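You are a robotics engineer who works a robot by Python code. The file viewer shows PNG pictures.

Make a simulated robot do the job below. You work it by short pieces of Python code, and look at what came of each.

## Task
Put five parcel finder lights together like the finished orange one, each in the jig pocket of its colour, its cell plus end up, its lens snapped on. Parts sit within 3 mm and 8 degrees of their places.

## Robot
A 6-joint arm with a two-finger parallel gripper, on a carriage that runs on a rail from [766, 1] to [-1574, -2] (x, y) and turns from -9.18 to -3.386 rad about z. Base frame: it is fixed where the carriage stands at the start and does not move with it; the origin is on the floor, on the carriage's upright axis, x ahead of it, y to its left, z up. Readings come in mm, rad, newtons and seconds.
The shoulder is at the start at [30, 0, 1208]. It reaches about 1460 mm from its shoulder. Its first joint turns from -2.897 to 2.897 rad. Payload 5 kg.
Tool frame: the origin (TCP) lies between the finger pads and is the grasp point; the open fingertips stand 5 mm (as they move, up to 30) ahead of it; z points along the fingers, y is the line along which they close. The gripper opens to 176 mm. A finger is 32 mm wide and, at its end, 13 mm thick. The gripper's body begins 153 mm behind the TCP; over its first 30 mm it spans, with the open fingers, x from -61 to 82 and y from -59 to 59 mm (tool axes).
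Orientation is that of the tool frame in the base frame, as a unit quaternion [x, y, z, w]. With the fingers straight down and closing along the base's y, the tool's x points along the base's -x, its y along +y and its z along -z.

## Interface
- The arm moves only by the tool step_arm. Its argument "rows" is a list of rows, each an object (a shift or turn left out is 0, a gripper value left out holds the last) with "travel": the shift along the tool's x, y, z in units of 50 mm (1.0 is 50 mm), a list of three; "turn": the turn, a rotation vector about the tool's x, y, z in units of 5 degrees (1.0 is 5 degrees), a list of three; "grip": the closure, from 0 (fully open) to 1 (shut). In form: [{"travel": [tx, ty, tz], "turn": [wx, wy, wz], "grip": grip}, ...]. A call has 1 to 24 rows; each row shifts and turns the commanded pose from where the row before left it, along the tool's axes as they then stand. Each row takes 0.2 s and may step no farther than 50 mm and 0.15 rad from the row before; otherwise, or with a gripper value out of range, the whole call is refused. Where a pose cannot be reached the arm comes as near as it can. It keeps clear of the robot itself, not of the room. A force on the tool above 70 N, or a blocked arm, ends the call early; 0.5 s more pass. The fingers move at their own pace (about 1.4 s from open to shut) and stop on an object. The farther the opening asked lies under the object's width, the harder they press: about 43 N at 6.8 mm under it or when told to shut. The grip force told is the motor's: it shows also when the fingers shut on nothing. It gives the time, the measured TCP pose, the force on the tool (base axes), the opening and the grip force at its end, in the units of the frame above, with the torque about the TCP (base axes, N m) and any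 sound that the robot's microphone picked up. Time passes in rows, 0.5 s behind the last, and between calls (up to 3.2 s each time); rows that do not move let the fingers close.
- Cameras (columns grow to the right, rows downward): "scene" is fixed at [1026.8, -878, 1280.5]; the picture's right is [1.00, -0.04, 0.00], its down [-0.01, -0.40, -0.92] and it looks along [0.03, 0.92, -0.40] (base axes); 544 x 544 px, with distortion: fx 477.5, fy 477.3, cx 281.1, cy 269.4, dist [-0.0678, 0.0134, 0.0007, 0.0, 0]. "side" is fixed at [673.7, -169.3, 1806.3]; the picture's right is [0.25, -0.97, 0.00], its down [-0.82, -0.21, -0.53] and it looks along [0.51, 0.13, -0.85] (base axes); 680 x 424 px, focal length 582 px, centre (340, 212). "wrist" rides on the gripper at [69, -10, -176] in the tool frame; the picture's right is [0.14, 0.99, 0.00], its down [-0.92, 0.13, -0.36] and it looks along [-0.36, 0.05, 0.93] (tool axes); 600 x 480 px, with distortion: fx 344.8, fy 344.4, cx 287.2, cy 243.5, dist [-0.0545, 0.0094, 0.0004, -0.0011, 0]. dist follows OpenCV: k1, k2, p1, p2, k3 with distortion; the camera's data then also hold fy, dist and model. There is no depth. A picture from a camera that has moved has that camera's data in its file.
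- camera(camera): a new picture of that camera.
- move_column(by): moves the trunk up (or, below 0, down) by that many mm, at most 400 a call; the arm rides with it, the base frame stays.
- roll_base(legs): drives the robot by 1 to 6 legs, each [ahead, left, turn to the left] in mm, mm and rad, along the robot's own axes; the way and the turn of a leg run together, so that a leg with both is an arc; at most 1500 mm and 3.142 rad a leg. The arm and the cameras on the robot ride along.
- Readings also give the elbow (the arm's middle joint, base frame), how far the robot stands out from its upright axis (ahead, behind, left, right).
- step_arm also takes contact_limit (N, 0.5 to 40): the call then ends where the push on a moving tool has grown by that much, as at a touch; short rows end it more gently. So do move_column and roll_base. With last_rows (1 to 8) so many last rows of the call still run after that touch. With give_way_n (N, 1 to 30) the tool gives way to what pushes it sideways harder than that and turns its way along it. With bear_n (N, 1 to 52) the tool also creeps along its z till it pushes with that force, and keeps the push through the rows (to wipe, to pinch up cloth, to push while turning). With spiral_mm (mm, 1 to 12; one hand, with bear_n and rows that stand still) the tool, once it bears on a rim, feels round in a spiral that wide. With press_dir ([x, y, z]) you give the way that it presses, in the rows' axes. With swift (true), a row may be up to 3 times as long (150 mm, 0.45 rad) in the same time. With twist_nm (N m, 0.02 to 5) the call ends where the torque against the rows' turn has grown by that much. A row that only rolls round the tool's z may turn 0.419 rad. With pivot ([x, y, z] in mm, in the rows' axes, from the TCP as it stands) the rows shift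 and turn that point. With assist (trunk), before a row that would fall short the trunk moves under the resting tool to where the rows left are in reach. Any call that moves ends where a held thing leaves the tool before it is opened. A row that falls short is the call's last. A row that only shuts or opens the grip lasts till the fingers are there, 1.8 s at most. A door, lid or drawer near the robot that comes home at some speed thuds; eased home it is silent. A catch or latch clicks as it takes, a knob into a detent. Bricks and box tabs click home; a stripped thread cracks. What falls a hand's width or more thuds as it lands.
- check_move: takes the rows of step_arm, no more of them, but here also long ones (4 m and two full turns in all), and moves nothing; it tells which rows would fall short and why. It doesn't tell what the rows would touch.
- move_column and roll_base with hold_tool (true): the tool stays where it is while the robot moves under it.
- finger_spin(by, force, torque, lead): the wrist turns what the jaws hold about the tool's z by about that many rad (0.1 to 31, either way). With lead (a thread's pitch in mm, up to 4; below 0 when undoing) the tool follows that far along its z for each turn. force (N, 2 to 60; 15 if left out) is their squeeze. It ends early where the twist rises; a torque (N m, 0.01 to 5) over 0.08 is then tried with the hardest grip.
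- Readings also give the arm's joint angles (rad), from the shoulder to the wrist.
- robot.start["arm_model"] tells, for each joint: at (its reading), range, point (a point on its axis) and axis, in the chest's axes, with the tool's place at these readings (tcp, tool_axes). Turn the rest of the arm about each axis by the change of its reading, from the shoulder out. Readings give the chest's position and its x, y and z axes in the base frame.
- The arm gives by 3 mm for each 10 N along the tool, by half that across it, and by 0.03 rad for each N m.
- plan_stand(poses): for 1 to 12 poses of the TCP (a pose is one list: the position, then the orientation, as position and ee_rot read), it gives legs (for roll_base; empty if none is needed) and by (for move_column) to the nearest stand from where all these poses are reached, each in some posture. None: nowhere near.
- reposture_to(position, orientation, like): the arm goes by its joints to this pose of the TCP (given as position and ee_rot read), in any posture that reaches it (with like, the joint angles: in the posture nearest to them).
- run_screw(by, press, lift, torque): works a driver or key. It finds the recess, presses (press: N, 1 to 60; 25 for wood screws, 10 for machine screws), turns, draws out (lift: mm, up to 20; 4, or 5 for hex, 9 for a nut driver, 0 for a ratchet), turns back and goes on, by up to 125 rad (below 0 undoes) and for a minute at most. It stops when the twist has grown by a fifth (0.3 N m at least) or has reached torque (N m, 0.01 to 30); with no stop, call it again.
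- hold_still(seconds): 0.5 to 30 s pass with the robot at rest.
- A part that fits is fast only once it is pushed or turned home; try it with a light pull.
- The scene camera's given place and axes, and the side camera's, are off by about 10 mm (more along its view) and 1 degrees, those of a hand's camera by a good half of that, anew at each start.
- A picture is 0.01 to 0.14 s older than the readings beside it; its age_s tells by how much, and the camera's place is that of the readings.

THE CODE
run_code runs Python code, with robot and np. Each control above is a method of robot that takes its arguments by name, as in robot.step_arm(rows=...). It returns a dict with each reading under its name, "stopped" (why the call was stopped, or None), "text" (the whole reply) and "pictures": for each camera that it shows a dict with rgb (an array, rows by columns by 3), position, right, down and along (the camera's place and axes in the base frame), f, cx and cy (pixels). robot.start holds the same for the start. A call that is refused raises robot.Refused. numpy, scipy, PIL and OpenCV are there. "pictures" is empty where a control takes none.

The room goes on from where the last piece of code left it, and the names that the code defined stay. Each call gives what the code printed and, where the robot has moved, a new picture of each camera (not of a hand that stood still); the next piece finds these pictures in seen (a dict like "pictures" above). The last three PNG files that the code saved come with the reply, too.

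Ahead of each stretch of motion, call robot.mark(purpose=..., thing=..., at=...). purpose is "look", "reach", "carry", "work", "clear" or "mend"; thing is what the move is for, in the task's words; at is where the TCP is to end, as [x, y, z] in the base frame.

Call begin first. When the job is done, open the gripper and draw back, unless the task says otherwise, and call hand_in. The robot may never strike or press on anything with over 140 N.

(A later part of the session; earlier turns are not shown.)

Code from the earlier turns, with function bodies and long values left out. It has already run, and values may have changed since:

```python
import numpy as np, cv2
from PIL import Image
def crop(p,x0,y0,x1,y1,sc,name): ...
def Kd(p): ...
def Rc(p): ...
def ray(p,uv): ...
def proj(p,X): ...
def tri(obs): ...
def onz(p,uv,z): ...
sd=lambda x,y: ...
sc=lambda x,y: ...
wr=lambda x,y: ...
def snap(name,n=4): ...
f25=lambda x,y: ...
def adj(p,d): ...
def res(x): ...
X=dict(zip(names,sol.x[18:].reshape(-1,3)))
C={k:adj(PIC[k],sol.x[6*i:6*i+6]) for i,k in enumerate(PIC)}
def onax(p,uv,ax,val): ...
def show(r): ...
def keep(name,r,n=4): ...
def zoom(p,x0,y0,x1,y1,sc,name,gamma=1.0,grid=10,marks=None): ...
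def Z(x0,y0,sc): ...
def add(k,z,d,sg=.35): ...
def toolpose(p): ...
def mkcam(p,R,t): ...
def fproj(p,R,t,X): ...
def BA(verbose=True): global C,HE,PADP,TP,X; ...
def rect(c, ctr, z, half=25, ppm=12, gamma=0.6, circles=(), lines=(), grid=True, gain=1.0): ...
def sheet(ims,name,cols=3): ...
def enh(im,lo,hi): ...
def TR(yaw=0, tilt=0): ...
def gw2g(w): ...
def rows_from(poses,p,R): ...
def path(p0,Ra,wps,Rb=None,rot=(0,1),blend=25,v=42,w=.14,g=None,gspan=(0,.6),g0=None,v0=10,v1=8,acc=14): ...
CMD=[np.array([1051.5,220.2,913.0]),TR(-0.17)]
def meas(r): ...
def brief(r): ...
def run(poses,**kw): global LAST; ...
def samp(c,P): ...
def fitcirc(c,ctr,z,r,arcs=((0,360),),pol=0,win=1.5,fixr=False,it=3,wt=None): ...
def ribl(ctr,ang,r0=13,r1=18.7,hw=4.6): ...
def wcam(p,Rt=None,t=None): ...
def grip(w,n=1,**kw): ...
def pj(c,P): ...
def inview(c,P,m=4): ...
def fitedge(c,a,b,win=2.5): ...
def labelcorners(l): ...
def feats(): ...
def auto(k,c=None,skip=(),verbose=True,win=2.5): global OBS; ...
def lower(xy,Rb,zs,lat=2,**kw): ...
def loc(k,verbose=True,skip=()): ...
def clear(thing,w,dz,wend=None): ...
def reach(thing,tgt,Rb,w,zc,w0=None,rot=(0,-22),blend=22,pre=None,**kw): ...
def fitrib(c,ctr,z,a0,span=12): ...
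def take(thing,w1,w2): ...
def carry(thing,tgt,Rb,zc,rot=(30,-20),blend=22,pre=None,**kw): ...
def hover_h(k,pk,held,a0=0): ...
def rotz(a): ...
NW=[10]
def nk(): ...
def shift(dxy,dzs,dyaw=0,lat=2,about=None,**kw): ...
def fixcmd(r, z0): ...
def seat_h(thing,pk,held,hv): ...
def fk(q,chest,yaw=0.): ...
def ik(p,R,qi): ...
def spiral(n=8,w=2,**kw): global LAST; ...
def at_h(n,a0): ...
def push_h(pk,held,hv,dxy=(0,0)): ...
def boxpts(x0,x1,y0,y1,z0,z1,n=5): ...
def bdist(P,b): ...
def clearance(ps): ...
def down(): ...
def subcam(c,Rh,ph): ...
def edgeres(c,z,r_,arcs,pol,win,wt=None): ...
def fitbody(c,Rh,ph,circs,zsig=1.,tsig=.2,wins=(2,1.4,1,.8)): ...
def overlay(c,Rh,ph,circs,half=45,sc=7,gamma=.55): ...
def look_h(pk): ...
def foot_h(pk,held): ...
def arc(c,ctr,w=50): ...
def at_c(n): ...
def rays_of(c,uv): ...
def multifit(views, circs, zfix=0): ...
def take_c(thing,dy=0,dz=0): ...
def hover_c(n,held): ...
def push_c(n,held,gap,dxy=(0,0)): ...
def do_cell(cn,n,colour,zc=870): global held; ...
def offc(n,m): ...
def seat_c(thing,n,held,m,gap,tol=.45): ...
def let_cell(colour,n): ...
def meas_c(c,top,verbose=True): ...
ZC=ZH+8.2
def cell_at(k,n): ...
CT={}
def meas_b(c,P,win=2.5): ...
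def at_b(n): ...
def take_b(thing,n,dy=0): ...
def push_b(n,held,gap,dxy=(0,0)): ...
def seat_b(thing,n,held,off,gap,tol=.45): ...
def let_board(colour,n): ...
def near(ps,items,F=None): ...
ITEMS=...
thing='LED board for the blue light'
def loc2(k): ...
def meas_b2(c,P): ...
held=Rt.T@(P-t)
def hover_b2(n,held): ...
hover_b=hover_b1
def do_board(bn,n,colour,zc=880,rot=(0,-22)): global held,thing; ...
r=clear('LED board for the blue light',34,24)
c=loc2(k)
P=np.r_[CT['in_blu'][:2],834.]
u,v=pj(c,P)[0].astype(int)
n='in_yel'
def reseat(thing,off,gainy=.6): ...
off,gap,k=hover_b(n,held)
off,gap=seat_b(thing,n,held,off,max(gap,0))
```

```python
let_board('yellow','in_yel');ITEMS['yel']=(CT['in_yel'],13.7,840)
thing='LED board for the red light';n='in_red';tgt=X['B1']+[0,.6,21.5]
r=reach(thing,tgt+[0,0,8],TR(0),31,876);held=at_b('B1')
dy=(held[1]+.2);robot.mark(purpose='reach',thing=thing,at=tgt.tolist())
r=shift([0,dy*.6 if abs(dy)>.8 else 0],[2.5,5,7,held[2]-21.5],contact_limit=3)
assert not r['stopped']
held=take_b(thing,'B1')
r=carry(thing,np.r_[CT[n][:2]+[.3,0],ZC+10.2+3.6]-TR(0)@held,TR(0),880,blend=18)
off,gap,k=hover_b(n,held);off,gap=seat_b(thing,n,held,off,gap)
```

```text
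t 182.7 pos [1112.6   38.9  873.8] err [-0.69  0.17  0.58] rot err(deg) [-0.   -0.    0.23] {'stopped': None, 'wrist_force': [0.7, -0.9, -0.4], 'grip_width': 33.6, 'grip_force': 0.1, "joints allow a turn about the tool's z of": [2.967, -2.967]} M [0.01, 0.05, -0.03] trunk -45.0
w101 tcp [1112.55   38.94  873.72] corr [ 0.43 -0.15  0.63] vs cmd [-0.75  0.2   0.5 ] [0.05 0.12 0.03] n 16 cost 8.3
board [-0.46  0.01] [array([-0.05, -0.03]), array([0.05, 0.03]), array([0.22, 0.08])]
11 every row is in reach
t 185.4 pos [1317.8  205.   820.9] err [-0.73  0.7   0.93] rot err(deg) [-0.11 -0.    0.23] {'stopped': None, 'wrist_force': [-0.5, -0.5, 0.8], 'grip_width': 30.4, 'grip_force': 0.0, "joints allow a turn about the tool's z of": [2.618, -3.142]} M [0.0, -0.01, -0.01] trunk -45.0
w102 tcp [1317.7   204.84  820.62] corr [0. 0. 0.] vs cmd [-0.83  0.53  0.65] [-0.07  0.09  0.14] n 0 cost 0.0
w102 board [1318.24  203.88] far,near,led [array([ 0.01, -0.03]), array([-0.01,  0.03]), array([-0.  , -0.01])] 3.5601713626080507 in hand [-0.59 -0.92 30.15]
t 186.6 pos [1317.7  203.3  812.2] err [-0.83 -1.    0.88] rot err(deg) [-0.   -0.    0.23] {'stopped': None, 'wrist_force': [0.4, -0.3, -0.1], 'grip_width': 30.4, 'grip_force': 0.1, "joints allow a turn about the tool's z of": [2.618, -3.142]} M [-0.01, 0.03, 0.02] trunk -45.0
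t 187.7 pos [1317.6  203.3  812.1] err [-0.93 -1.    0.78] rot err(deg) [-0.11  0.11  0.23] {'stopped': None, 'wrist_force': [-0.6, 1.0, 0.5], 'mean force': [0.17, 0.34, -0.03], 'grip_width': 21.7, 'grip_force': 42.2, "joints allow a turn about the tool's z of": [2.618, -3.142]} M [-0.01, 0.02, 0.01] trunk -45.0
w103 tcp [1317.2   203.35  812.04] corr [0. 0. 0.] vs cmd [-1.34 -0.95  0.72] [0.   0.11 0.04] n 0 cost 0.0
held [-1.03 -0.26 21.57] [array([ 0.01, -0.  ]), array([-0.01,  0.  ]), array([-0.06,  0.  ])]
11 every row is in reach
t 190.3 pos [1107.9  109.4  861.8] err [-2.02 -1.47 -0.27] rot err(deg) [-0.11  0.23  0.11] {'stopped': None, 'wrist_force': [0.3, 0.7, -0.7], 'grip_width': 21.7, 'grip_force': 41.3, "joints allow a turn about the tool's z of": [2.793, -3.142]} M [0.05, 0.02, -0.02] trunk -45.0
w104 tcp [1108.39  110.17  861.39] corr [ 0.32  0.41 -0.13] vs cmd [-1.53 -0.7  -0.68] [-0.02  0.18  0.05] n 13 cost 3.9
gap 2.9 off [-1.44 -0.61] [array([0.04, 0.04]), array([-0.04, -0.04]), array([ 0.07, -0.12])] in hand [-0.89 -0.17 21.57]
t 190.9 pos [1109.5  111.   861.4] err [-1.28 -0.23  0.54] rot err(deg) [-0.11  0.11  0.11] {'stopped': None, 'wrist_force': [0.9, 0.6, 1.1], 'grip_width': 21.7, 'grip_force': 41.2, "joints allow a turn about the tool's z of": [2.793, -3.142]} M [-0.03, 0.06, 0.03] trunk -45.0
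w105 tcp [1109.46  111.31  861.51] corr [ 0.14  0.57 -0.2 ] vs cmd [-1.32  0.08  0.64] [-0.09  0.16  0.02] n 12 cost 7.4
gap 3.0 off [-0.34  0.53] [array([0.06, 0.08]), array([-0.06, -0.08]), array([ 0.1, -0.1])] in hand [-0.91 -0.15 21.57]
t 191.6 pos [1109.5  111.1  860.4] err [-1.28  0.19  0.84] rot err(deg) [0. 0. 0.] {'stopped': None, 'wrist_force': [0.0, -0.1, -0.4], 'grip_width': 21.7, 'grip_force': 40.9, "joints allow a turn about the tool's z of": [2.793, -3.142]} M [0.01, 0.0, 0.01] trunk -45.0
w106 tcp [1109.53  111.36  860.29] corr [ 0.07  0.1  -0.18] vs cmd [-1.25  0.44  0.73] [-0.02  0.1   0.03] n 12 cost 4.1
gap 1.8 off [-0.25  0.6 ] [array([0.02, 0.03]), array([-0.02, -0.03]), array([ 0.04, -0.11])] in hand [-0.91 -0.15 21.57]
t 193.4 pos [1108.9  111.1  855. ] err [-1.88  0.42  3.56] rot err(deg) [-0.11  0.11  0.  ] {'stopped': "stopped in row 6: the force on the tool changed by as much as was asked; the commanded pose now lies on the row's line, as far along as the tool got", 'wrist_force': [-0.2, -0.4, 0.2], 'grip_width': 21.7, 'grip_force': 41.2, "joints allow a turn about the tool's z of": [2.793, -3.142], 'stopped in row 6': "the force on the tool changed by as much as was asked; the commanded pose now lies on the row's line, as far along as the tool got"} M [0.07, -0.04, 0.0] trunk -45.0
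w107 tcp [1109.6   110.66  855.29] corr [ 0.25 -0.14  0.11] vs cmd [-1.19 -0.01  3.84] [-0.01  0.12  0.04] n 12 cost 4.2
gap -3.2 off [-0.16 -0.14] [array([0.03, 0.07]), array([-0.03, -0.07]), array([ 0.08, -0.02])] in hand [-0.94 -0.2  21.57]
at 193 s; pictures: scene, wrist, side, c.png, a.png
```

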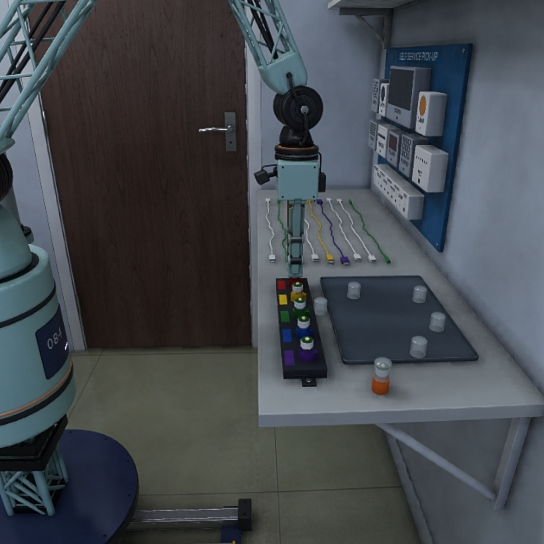

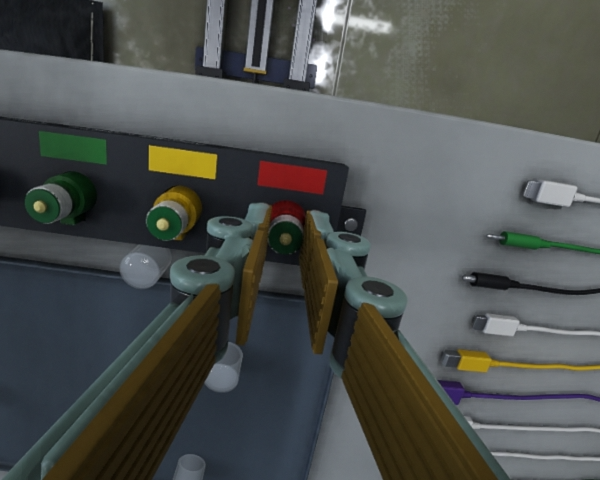

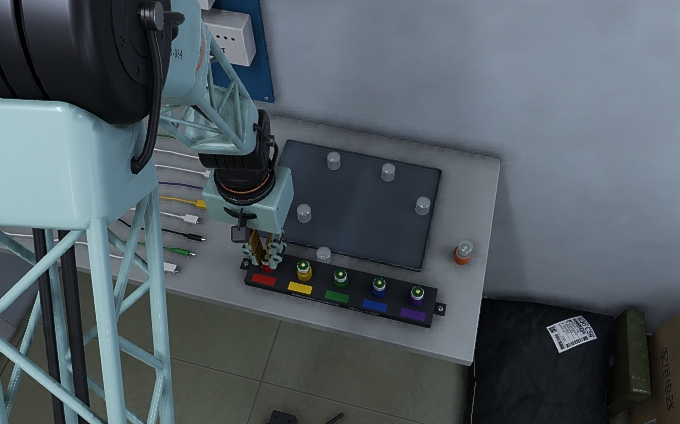

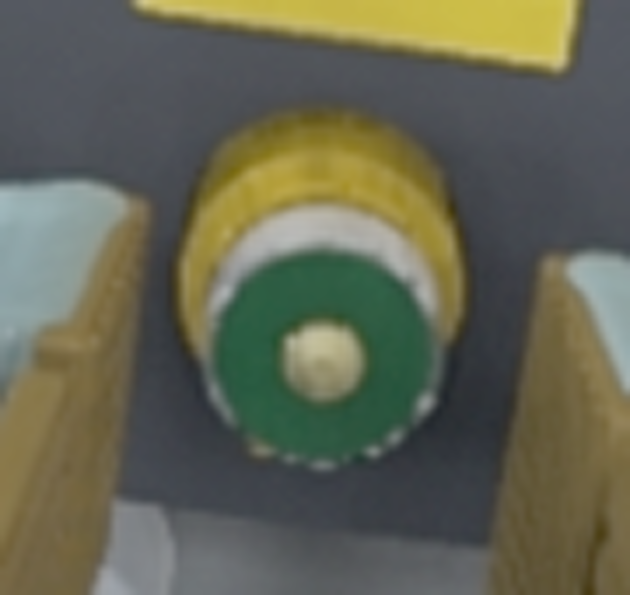

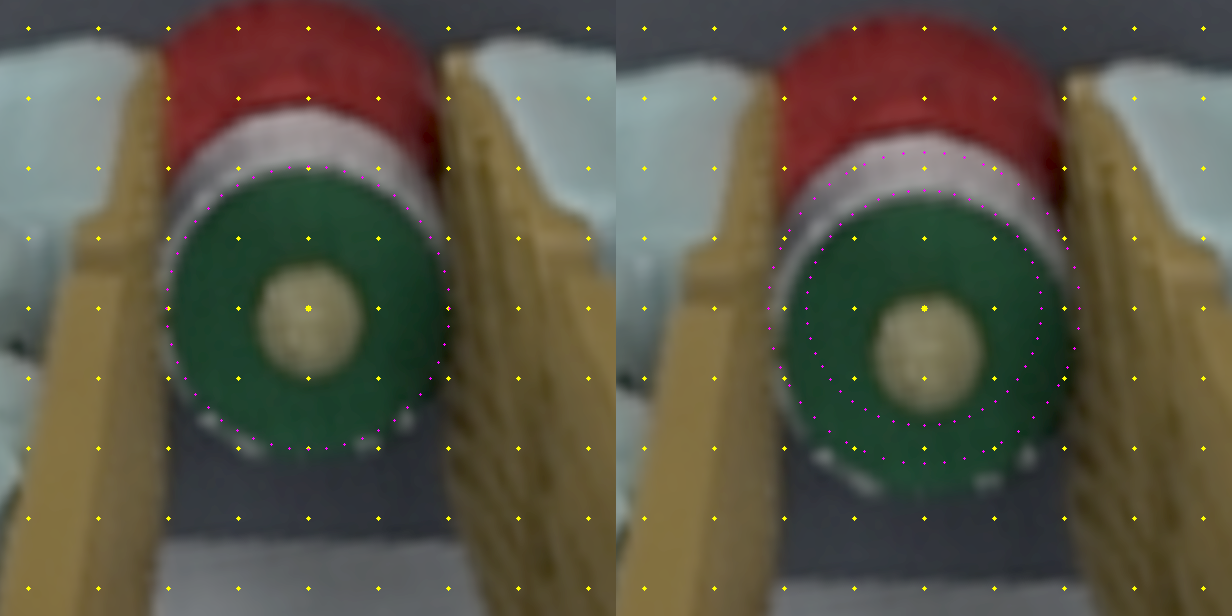

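```python
let_board('red','in_red');ITEMS['red']=(CT['in_red'],13.7,840);kl='w%d'%NW[0]
VW={'in_pur':['w78','w79','w80','w85','w86','w92','w93'],'in_blu':['w86','w92','w93','w100','w101'],'in_grn':['w93','w100','w101','w107',kl],'in_yel':['w101','w107',kl],'in_red':[kl]}
LED={}
for n_,ks in VW.items():
    ob=[]
    for k_ in ks:
        P=np.r_[CT[n_][:2],836.3]
        if not inview(C[k_],P,12): continue
        f=fitcirc(C[k_],P,P[2],3.6,pol=-1,wt=[1,0,-.5],win=2)
        if f[2]<.2 and 3.1<f[1]<4.3: ob.append((C[k_],pj(C[k_],np.r_[f[0],P[2]])[0]))
    if len(ob)>1: LED[n_],e=tri(ob);print(n_,LED[n_],np.round(e,1),'above foot',LED[n_][2]-788.3)
for i in '12345': X['T'+i]=np.r_[X['l'+i][:2],780.6 if i=='5' else 784.3]
print({i:X['l'+i] for i in '12345'})
ims=[]
for i,k_ in [('4',kl),('4','w107'),('5',kl),('1','w22'),('3','w17'),('3','w73'),('2','w73'),('1','w28')]:
    u,v=pj(C[k_],X['T'+i]+[0,0,15])[0].astype(int);u=min(max(u,45),555);v=min(v,435);ims.append(zoom(C[k_],u-45,v-45,u+45,v+45,5,None,.9))
sheet(ims,'a.png',4)
```

```text
t 194.7 pos [1109.4  110.2  874.4] err [-1.38 -0.48 -0.89] rot err(deg) [0. 0. 0.] {'stopped': None, 'wrist_force': [-0.1, 0.4, -0.1], 'grip_width': 34.3, 'grip_force': 0.0, "joints allow a turn about the tool's z of": [2.793, -3.142]} M [-0.03, 0.02, 0.02] trunk -45.0
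w108 tcp [1109.22  110.55  875.84] corr [0.09 0.26 0.81] vs cmd [-1.57 -0.13  0.55] [0.02 0.05 0.04] n 12 cost 6.8
board [-0.18  0.03] [array([ 0.01, -0.  ]), array([-0.01,  0.  ]), array([ 0.07, -0.02])]
in_pur [1111.09 -177.43  836.55] [0.1 0.1 0.  0.1 0.2 0.  0.1] above foot 48.2509554931778
in_blu [1111.43 -106.43  836.56] [0. 0. 0. 0. 0.] above foot 48.25915992520868
in_grn [1110.93  -33.32  836.57] [0.1 0.  0.1 0.  0. ] above foot 48.27047964918802
in_yel [1111.68   38.72  836.51] [0. 0. 0.] above foot 48.21478997352449
{'1': array([1384.01,   52.45,  812.6 ]), '2': array([1383.47,  -67.24,  812.71]), '3': array([1318.41, -153.07,  812.77]), '4': array([1241.62,   77.67,  812.59]), '5': array([1158.49,   14.4 ,  808.99])}
at 195 s; pictures: scene, wrist, side, c.png, a.png
```

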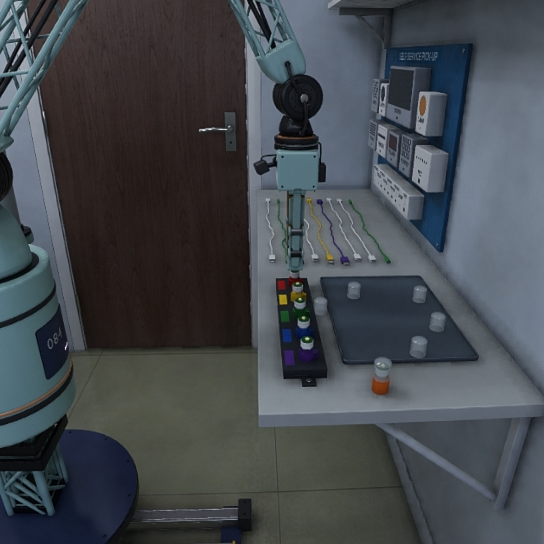

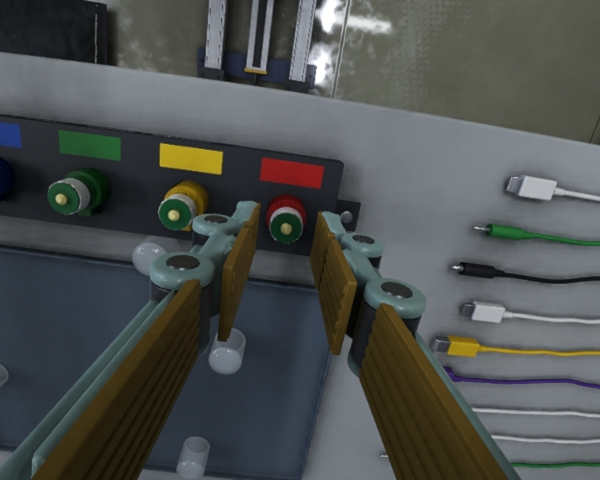

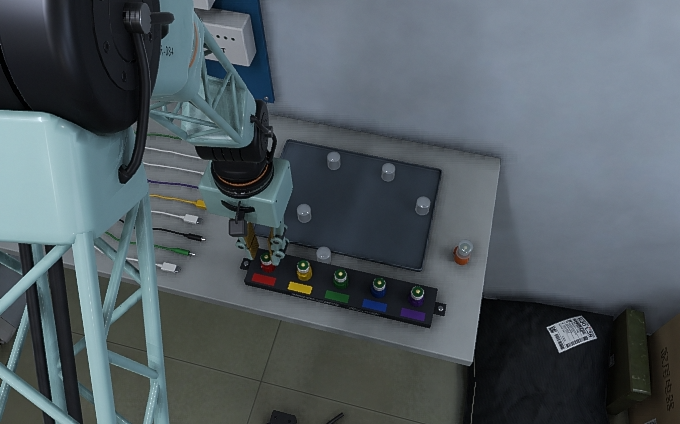

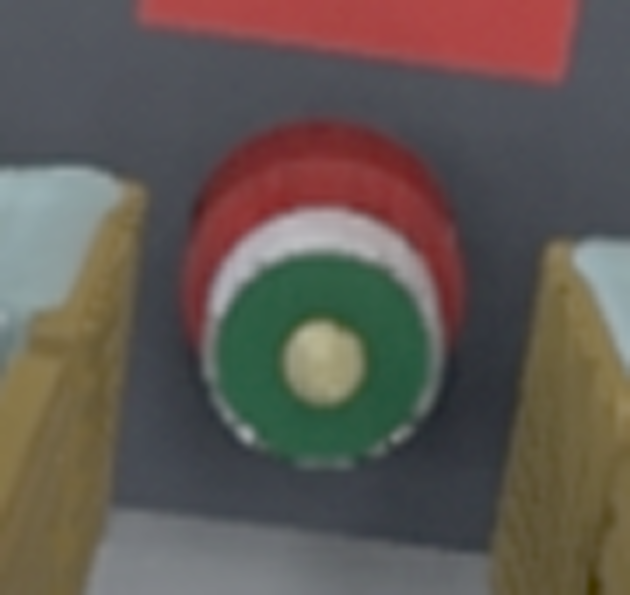

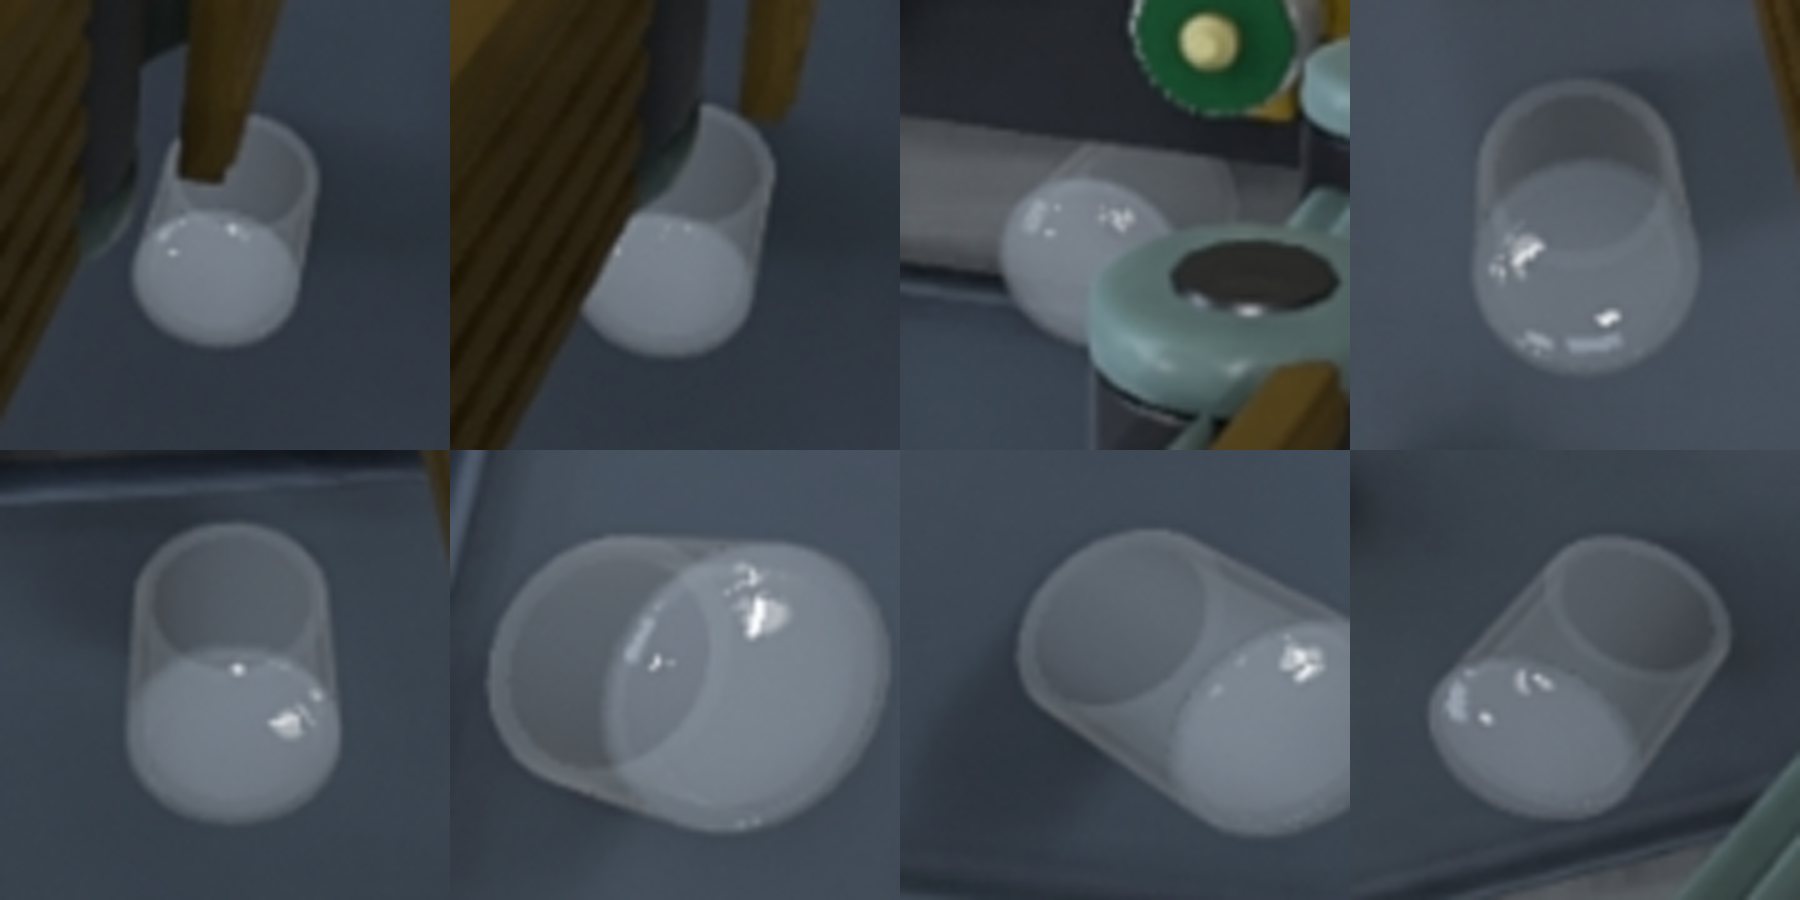

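```python
sc=snap('scene',4);sd=snap('side',4);wr=snap('wrist',4)
Image.fromarray(wr['rgb']).resize((1200,960),Image.BICUBIC).save('a.png')
Image.fromarray(sd['rgb']).resize((1360,848),Image.BICUBIC).save('b.png')
ims=[]
for l in ['l1','l2','l3','l4','l5','or']:
    vs=[(np.linalg.norm(C[k]['position']-X[l]),k) for k in C if k.startswith('w') and inview(C[k],X[l]+[0,0,-14],45)]
    vs.sort();print(l,[(k,int(d)) for d,k in vs[:14]])
```

```text
l1 [('w88', 213), ('w87', 214), ('w95', 215), ('w94', 215), ('w22', 219), ('w23', 221), ('w28', 277), ('w43', 289), ('w42', 289), ('w55', 294), ('w54', 295), ('w49', 320), ('w48', 320), ('w3', 376)]
l2 [('w88', 215), ('w87', 215), ('w95', 246), ('w94', 246), ('w55', 264), ('w54', 264), ('w9', 271), ('w49', 304), ('w48', 305), ('w30', 417), ('w29', 417), ('w31', 422), ('w1', 630)]
l3 [('w73', 196), ('w74', 196), ('w17', 235), ('w55', 237), ('w54', 238), ('w9', 260), ('w49', 278), ('w48', 279), ('w76', 351), ('w6', 351), ('w75', 353), ('w72', 356), ('w65', 357), ('w63', 358)]
l4 [('w95', 175), ('w94', 176), ('w88', 197), ('w87', 198), ('w103', 206), ('w102', 214), ('w43', 218), ('w42', 219), ('w37', 243), ('w36', 244), ('w49', 249), ('w48', 250), ('w55', 251), ('w54', 251)]
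l5 [('w49', 210), ('w48', 210), ('w37', 216), ('w36', 217), ('w34', 219), ('w55', 222), ('w54', 223), ('w80', 229), ('w81', 229), ('w33', 229), ('w15', 230), ('w32', 231), ('w26', 234), ('w31', 236)]
or [('w17', 186), ('w20', 252), ('w19', 259), ('w18', 260), ('w71', 264), ('w77', 270), ('w76', 272), ('w75', 275), ('w72', 279), ('w70', 282), ('w69', 282), ('w21', 282), ('w68', 283), ('w78', 283)]
at 195 s; pictures: a.png, b.png
```

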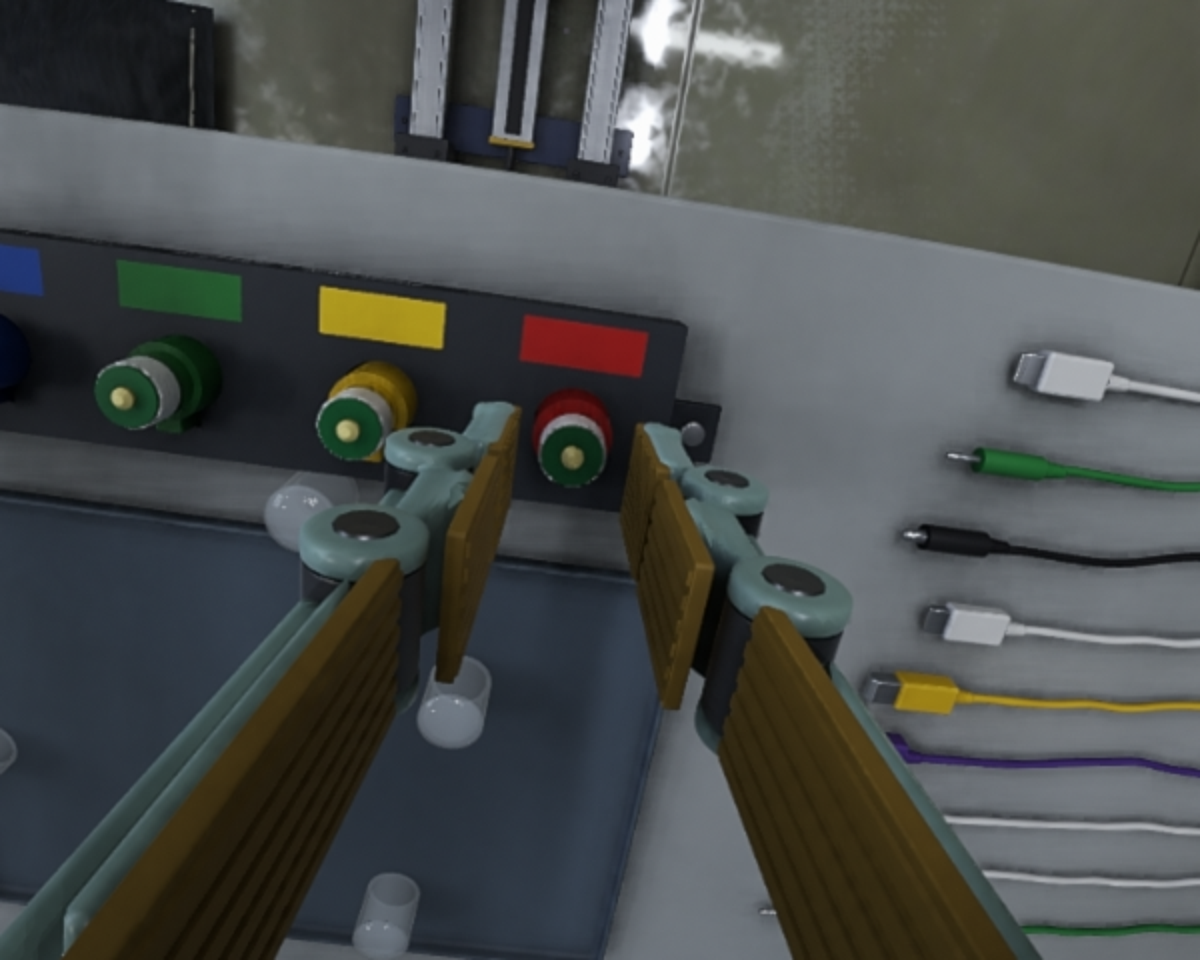

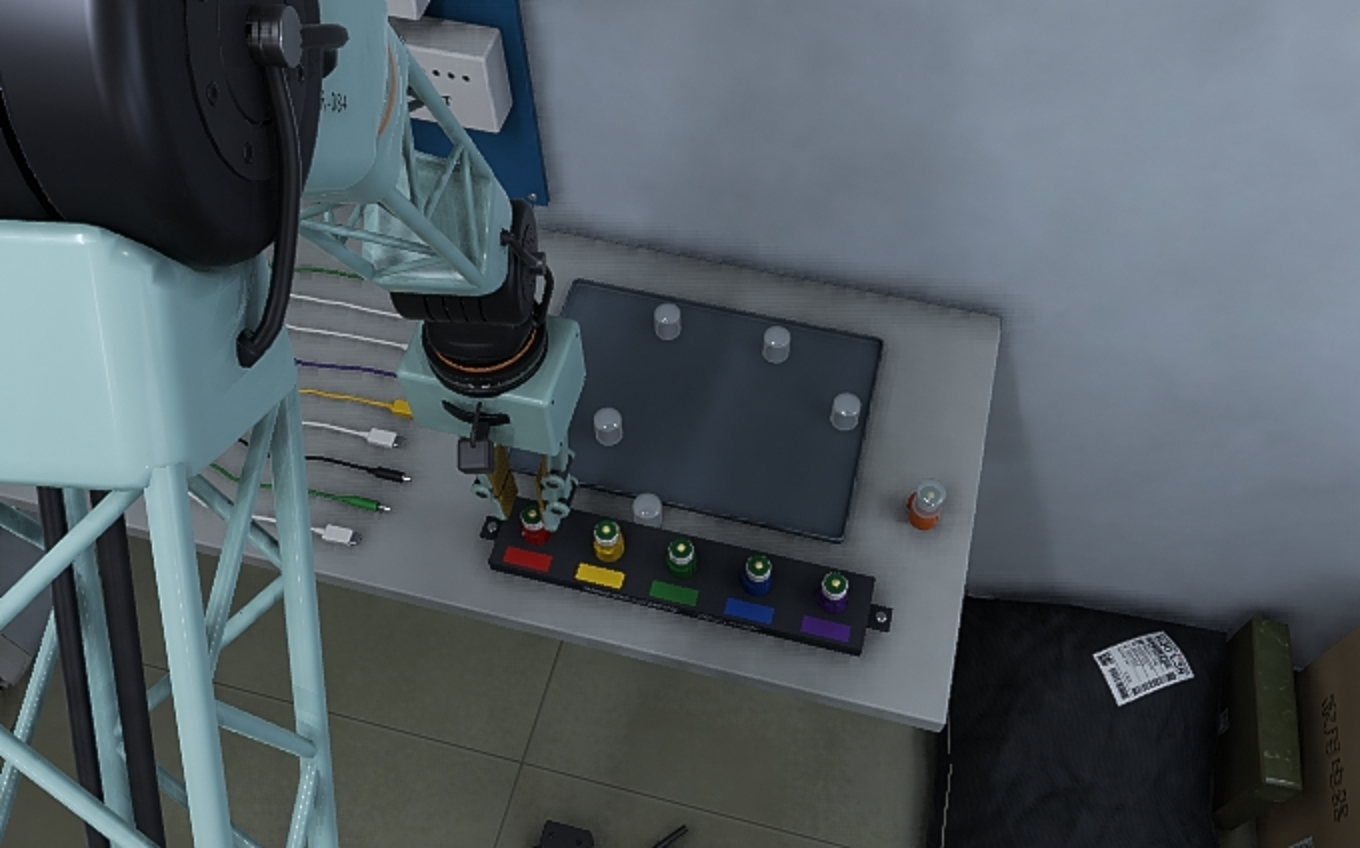

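```python
def zl(k,l,z=-14,half=34,sc=8,gamma=.6,marks=None):
    c=C[k];u,v=pj(c,X[l]+[0,0,z])[0].astype(int);u=int(np.clip(u,half,600-half));v=int(np.clip(v,half,480-half))
    im=zoom(c,u-half,v-half,u+half,v+half,sc,None,gamma,marks=marks);cv2.putText(im,k+' '+l,(5,20),0,.7,(255,255,0),2);return im
sheet([zl('w22','l1',half=45,sc=5),zl('w88','l1',half=45,sc=5),zl('w95','l1',half=45,sc=5),zl('w88','l2',half=45,sc=5),zl('w73','l3',half=45,sc=5),zl('w17','l3',half=45,sc=5),zl('w95','l4',half=45,sc=5),zl('w88','l4',half=45,sc=5),zl('w103','l4',half=45,sc=5)],'a.png',3)
sheet([zl(k,'or',z=-10,half=60,sc=5) for k in ['w17','w20','w71','w77']],'b.png',2)
```

```text
at 195 s; pictures: a.png, b.png
```

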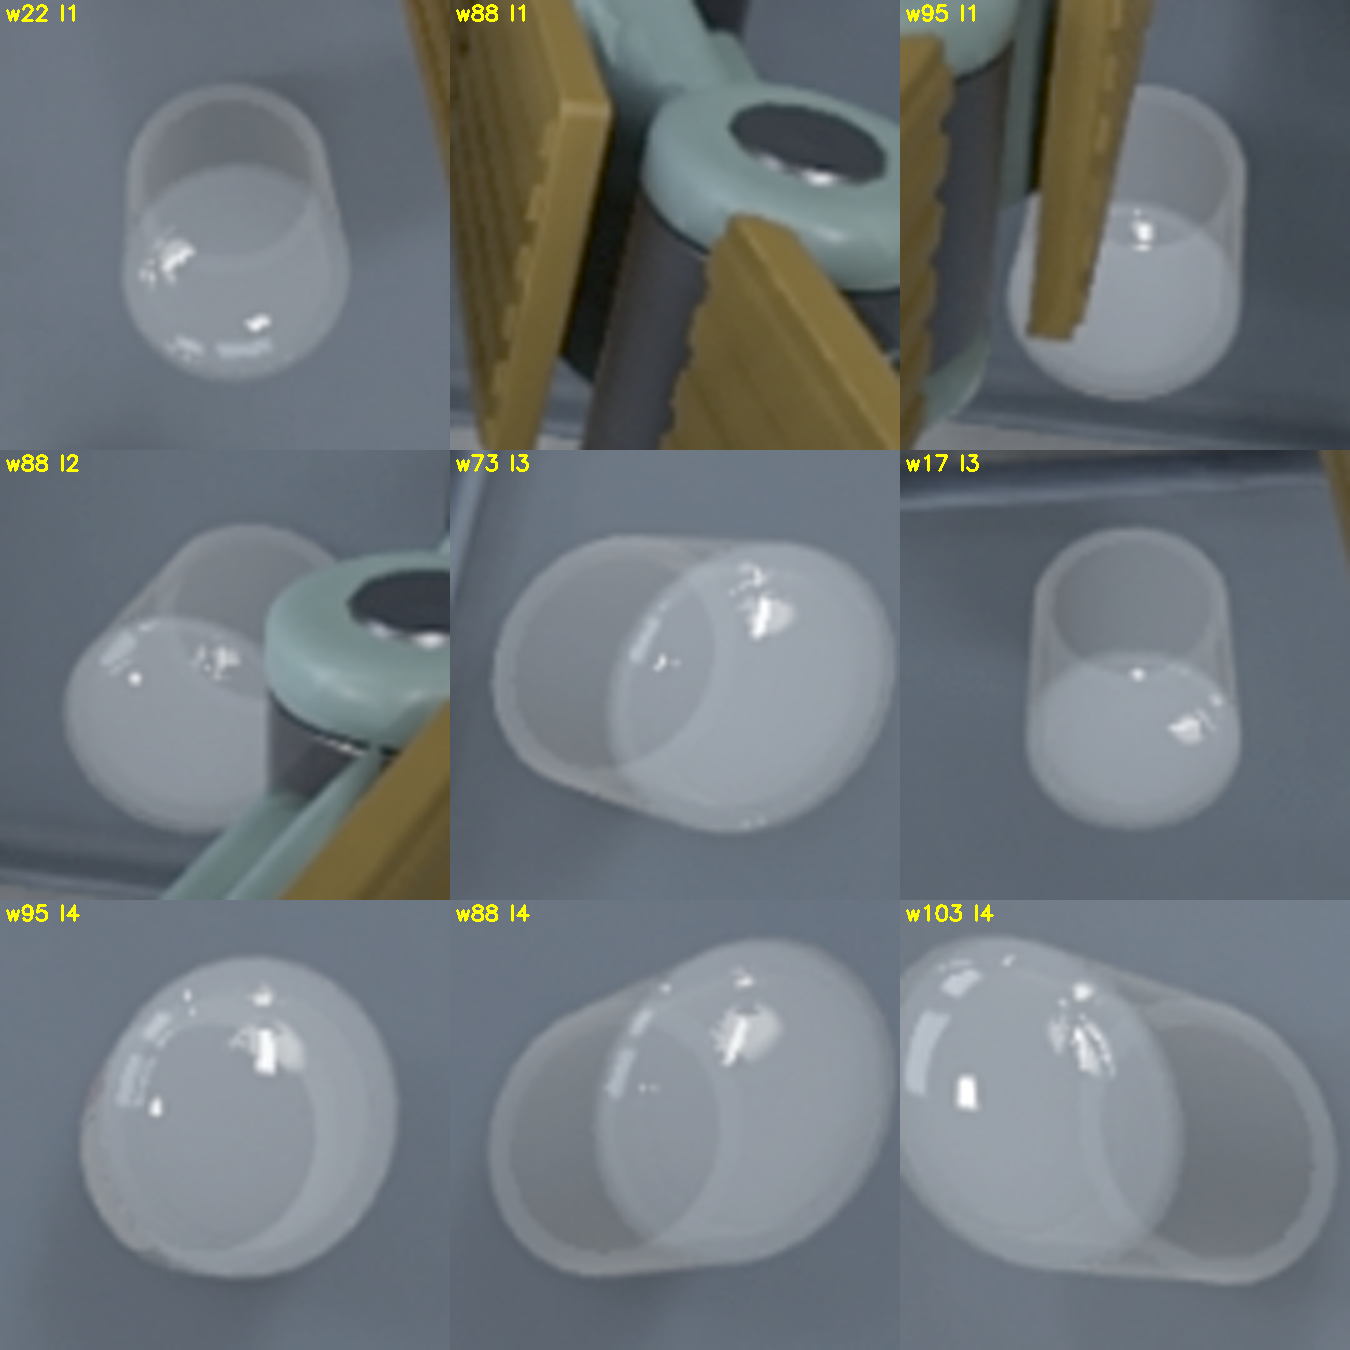

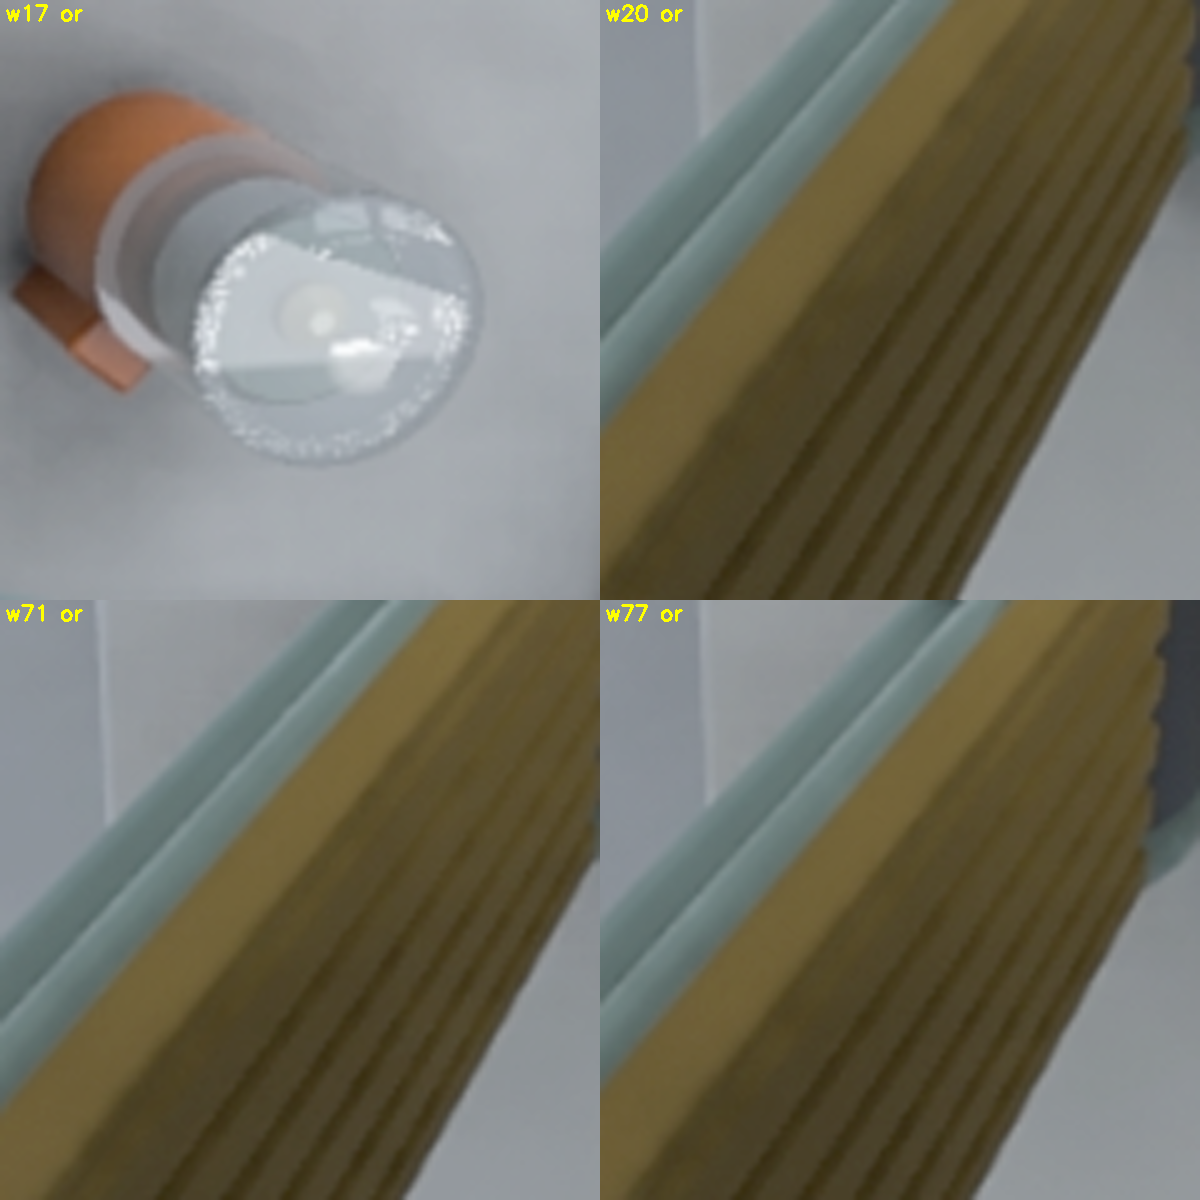

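```python
def fitl(k,l,show=True):
    c=C[k];P=X['T'+l[1]]
    a=fitcirc(c,P,P[2],13.7,arcs=arc(c,P,80),pol=-1,win=2.5,fixr=True)
    b=fitcirc(c,a[0],P[2],11.7,pol=1,win=1.0)
    a2=fitcirc(c,b[0],P[2],13.7,arcs=arc(c,P,80),pol=-1,win=1.)
    t=fitcirc(c,b[0],P[2]+28.3,13.7,pol=-1,win=2)
    print(k,l,'outer',a,'inner',b,'outer2',a2,'top',t)
    return b[0]
V=[('w22','l1'),('w23','l1'),('w28','l1'),('w73','l3'),('w17','l3'),('w95','l4'),('w88','l4'),('w103','l4'),('w102','l4'),('w108','l4'),('w9','l2'),('w55','l2'),('w95','l2')]
ims=[]
for k,l in V:
    if not inview(C[k],X[l],20): continue
    p=fitl(k,l);th=np.linspace(0,2*np.pi,30,endpoint=False);cir=lambda r_,z:pj(C[k],np.c_[p[0]+r_*np.cos(th),p[1]+r_*np.sin(th),np.full(30,z)])
    ims.append(zl(k,l,half=45,sc=4,marks=[cir(11.7,784.3),cir(13.7,784.3),cir(13.7,812.6)]))
sheet(ims,'a.png',4)
```

```text
w22 l1 outer (array([1384.7 ,   53.46]), 13.7, 0.08201600191516611, 1.0) inner (array([1384.69,   53.3 ]), np.float64(11.500264266895417), 0.1074903266012317, 0.9777777777777777) outer2 (array([1384.59,   53.15]), np.float64(13.969616605804019), 0.046348024899539375, 1.0) top (array([1384.71,   53.39]), np.float64(13.870810316422721), 0.09212770434352091, 0.9777777777777777)
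w23 l1 outer (array([1384.95,   52.93]), 13.7, 0.09223740243470324, 1.0) inner (array([1384.77,   52.69]), np.float64(11.5003717060091), 0.11442053832958177, 1.0) outer2 (array([1384.81,   52.56]), np.float64(14.010447758970614), 0.029884704699407294, 1.0) top (array([1384.91,   52.73]), np.float64(13.971901257560713), 0.1632454382234627, 0.9666666666666667)
w28 l1 outer (array([1383.58,   53.51]), 13.7, 0.10927989118659287, 1.0) inner (array([1383.72,   53.34]), np.float64(11.472642374207728), 0.08443086559150004, 0.9555555555555556) outer2 (array([1383.76,   53.23]), np.float64(13.961546556358353), 0.07870711804938146, 1.0) top (array([1384.27,   52.39]), np.float64(13.892340138555294), 0.2206047819769541, 0.8666666666666667)
w73 l3 outer (array([1318.32, -153.53]), 13.7, 0.06758893036706137, 1.0) inner (array([1318.33, -153.32]), np.float64(11.490673860524145), 0.05817423595475901, 1.0) outer2 (array([1318.33, -153.27]), np.float64(13.903301204365292), 0.03801824396844822, 1.0) top (array([1318.37, -153.15]), np.float64(13.917518867115424), 0.17161612244554636, 0.9777777777777777)
w17 l3 outer (array([1317.89, -154.42]), 13.7, 0.08792493451879757, 1.0) inner (array([1317.91, -154.24]), np.float64(11.43436632185822), 0.09137497611722978, 0.9888888888888889) outer2 (array([1317.96, -153.97]), np.float64(14.049552864388344), 0.06738186374733246, 1.0) top (array([1317.95, -154.  ]), np.float64(14.011564105264963), 0.22487060912640366, 0.9888888888888889)
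w95 l4 outer (array([1241.91,   77.38]), 13.7, 0.07860267369103191, 0.925) inner (array([1241.75,   77.65]), np.float64(11.455474620651799), 0.05899985631449134, 0.8111111111111111) outer2 (array([1241.76,   77.55]), np.float64(13.9159608543553), 0.08182334344486186, 0.9) top (array([1241.8 ,   77.59]), np.float64(13.849661638312272), 0.03704806385021975, 0.9555555555555556)
w88 l4 outer (array([1241.36,   76.81]), 13.7, 0.05393425440401778, 1.0) inner (array([1241.23,   77.1 ]), np.float64(11.513758672472884), 0.06174497254563427, 0.9777777777777777) outer2 (array([1241.27,   77.03]), np.float64(13.889107778021893), 0.03081850463561686, 1.0) top (array([1241.19,   77.37]), np.float64(13.888835241434382), 0.15145170775859462, 0.9777777777777777)
w103 l4 outer (array([1241.58,   77.34]), 13.7, 0.05211505392621252, 1.0) inner (array([1241.56,   77.1 ]), np.float64(11.465033579383402), 0.06235247432985158, 0.9777777777777777) outer2 (array([1241.55,   77.01]), np.float64(13.974013686608), 0.021412912524069405, 1.0) top (array([1241.66,   77.22]), np.float64(14.247183233555102), 0.1984849284092025, 0.9333333333333333)
w102 l4 outer (array([1241.85,   78.38]), 13.7, 0.06915460273327056, 1.0) inner (array([1241.81,   78.15]), np.float64(11.431941224178649), 0.062065956266202704, 0.9777777777777777) outer2 (array([1241.8 ,   78.09]), np.float64(13.940218042303165), 0.02787496218488883, 1.0) top (array([1241.97,   78.25]), np.float64(14.195795036731305), 0.19961886390667516, 0.9444444444444444)
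w108 l4 outer (array([1241.12,   77.75]), 13.7, 0.06332687042511687, 0.8) inner (array([1241.04,   77.39]), np.float64(11.546711506272379), 0.16386067707694174, 0.8333333333333334) outer2 (array([1241.48,   77.39]), np.float64(14.154000448986913), 0.07741506856733338, 0.925) top (array([1241.1 ,   77.38]), np.float64(14.020815518932244), 0.13065356357417723, 0.9555555555555556)
w9 l2 outer (array([1382.46,  -67.41]), 13.7, 0.11516098656599727, 1.0) inner (array([1382.76,  -67.42]), np.float64(11.445856031297941), 0.09326489325874476, 0.9666666666666667) outer2 (array([1382.92,  -67.54]), np.float64(14.094930745008801), 0.04238080416092238, 1.0) top (array([1382.89,  -67.48]), np.float64(14.27451121983097), 0.2731348481271674, 0.9222222222222223)
w55 l2 outer (array([1381.83,  -67.45]), 13.7, 0.07444670628558558, 1.0) inner (array([1381.99,  -67.53]), np.float64(11.594238223418712), 0.11461953704170114, 0.9333333333333333) outer2 (array([1382.18,  -67.42]), np.float64(13.970394557493096), 0.03737428957799338, 1.0) top (array([1382.75,  -67.42]), np.float64(13.958403752125509), 0.14048821199453343, 0.9333333333333333)
w95 l2 outer (array([1383.03,  -66.65]), 13.7, 0.056955600574290166, 1.0) inner (array([1383.12,  -66.85]), np.float64(11.477097670208511), 0.08660117328617467, 0.9444444444444444) outer2 (array([1383.22,  -66.87]), np.float64(13.95201508710815), 0.045367793774733656, 1.0) top (array([1383.48,  -67.02]), np.float64(14.295111373531473), 0.19851770587212147, 0.9333333333333333)
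at 195 s; pictures: a.png
```

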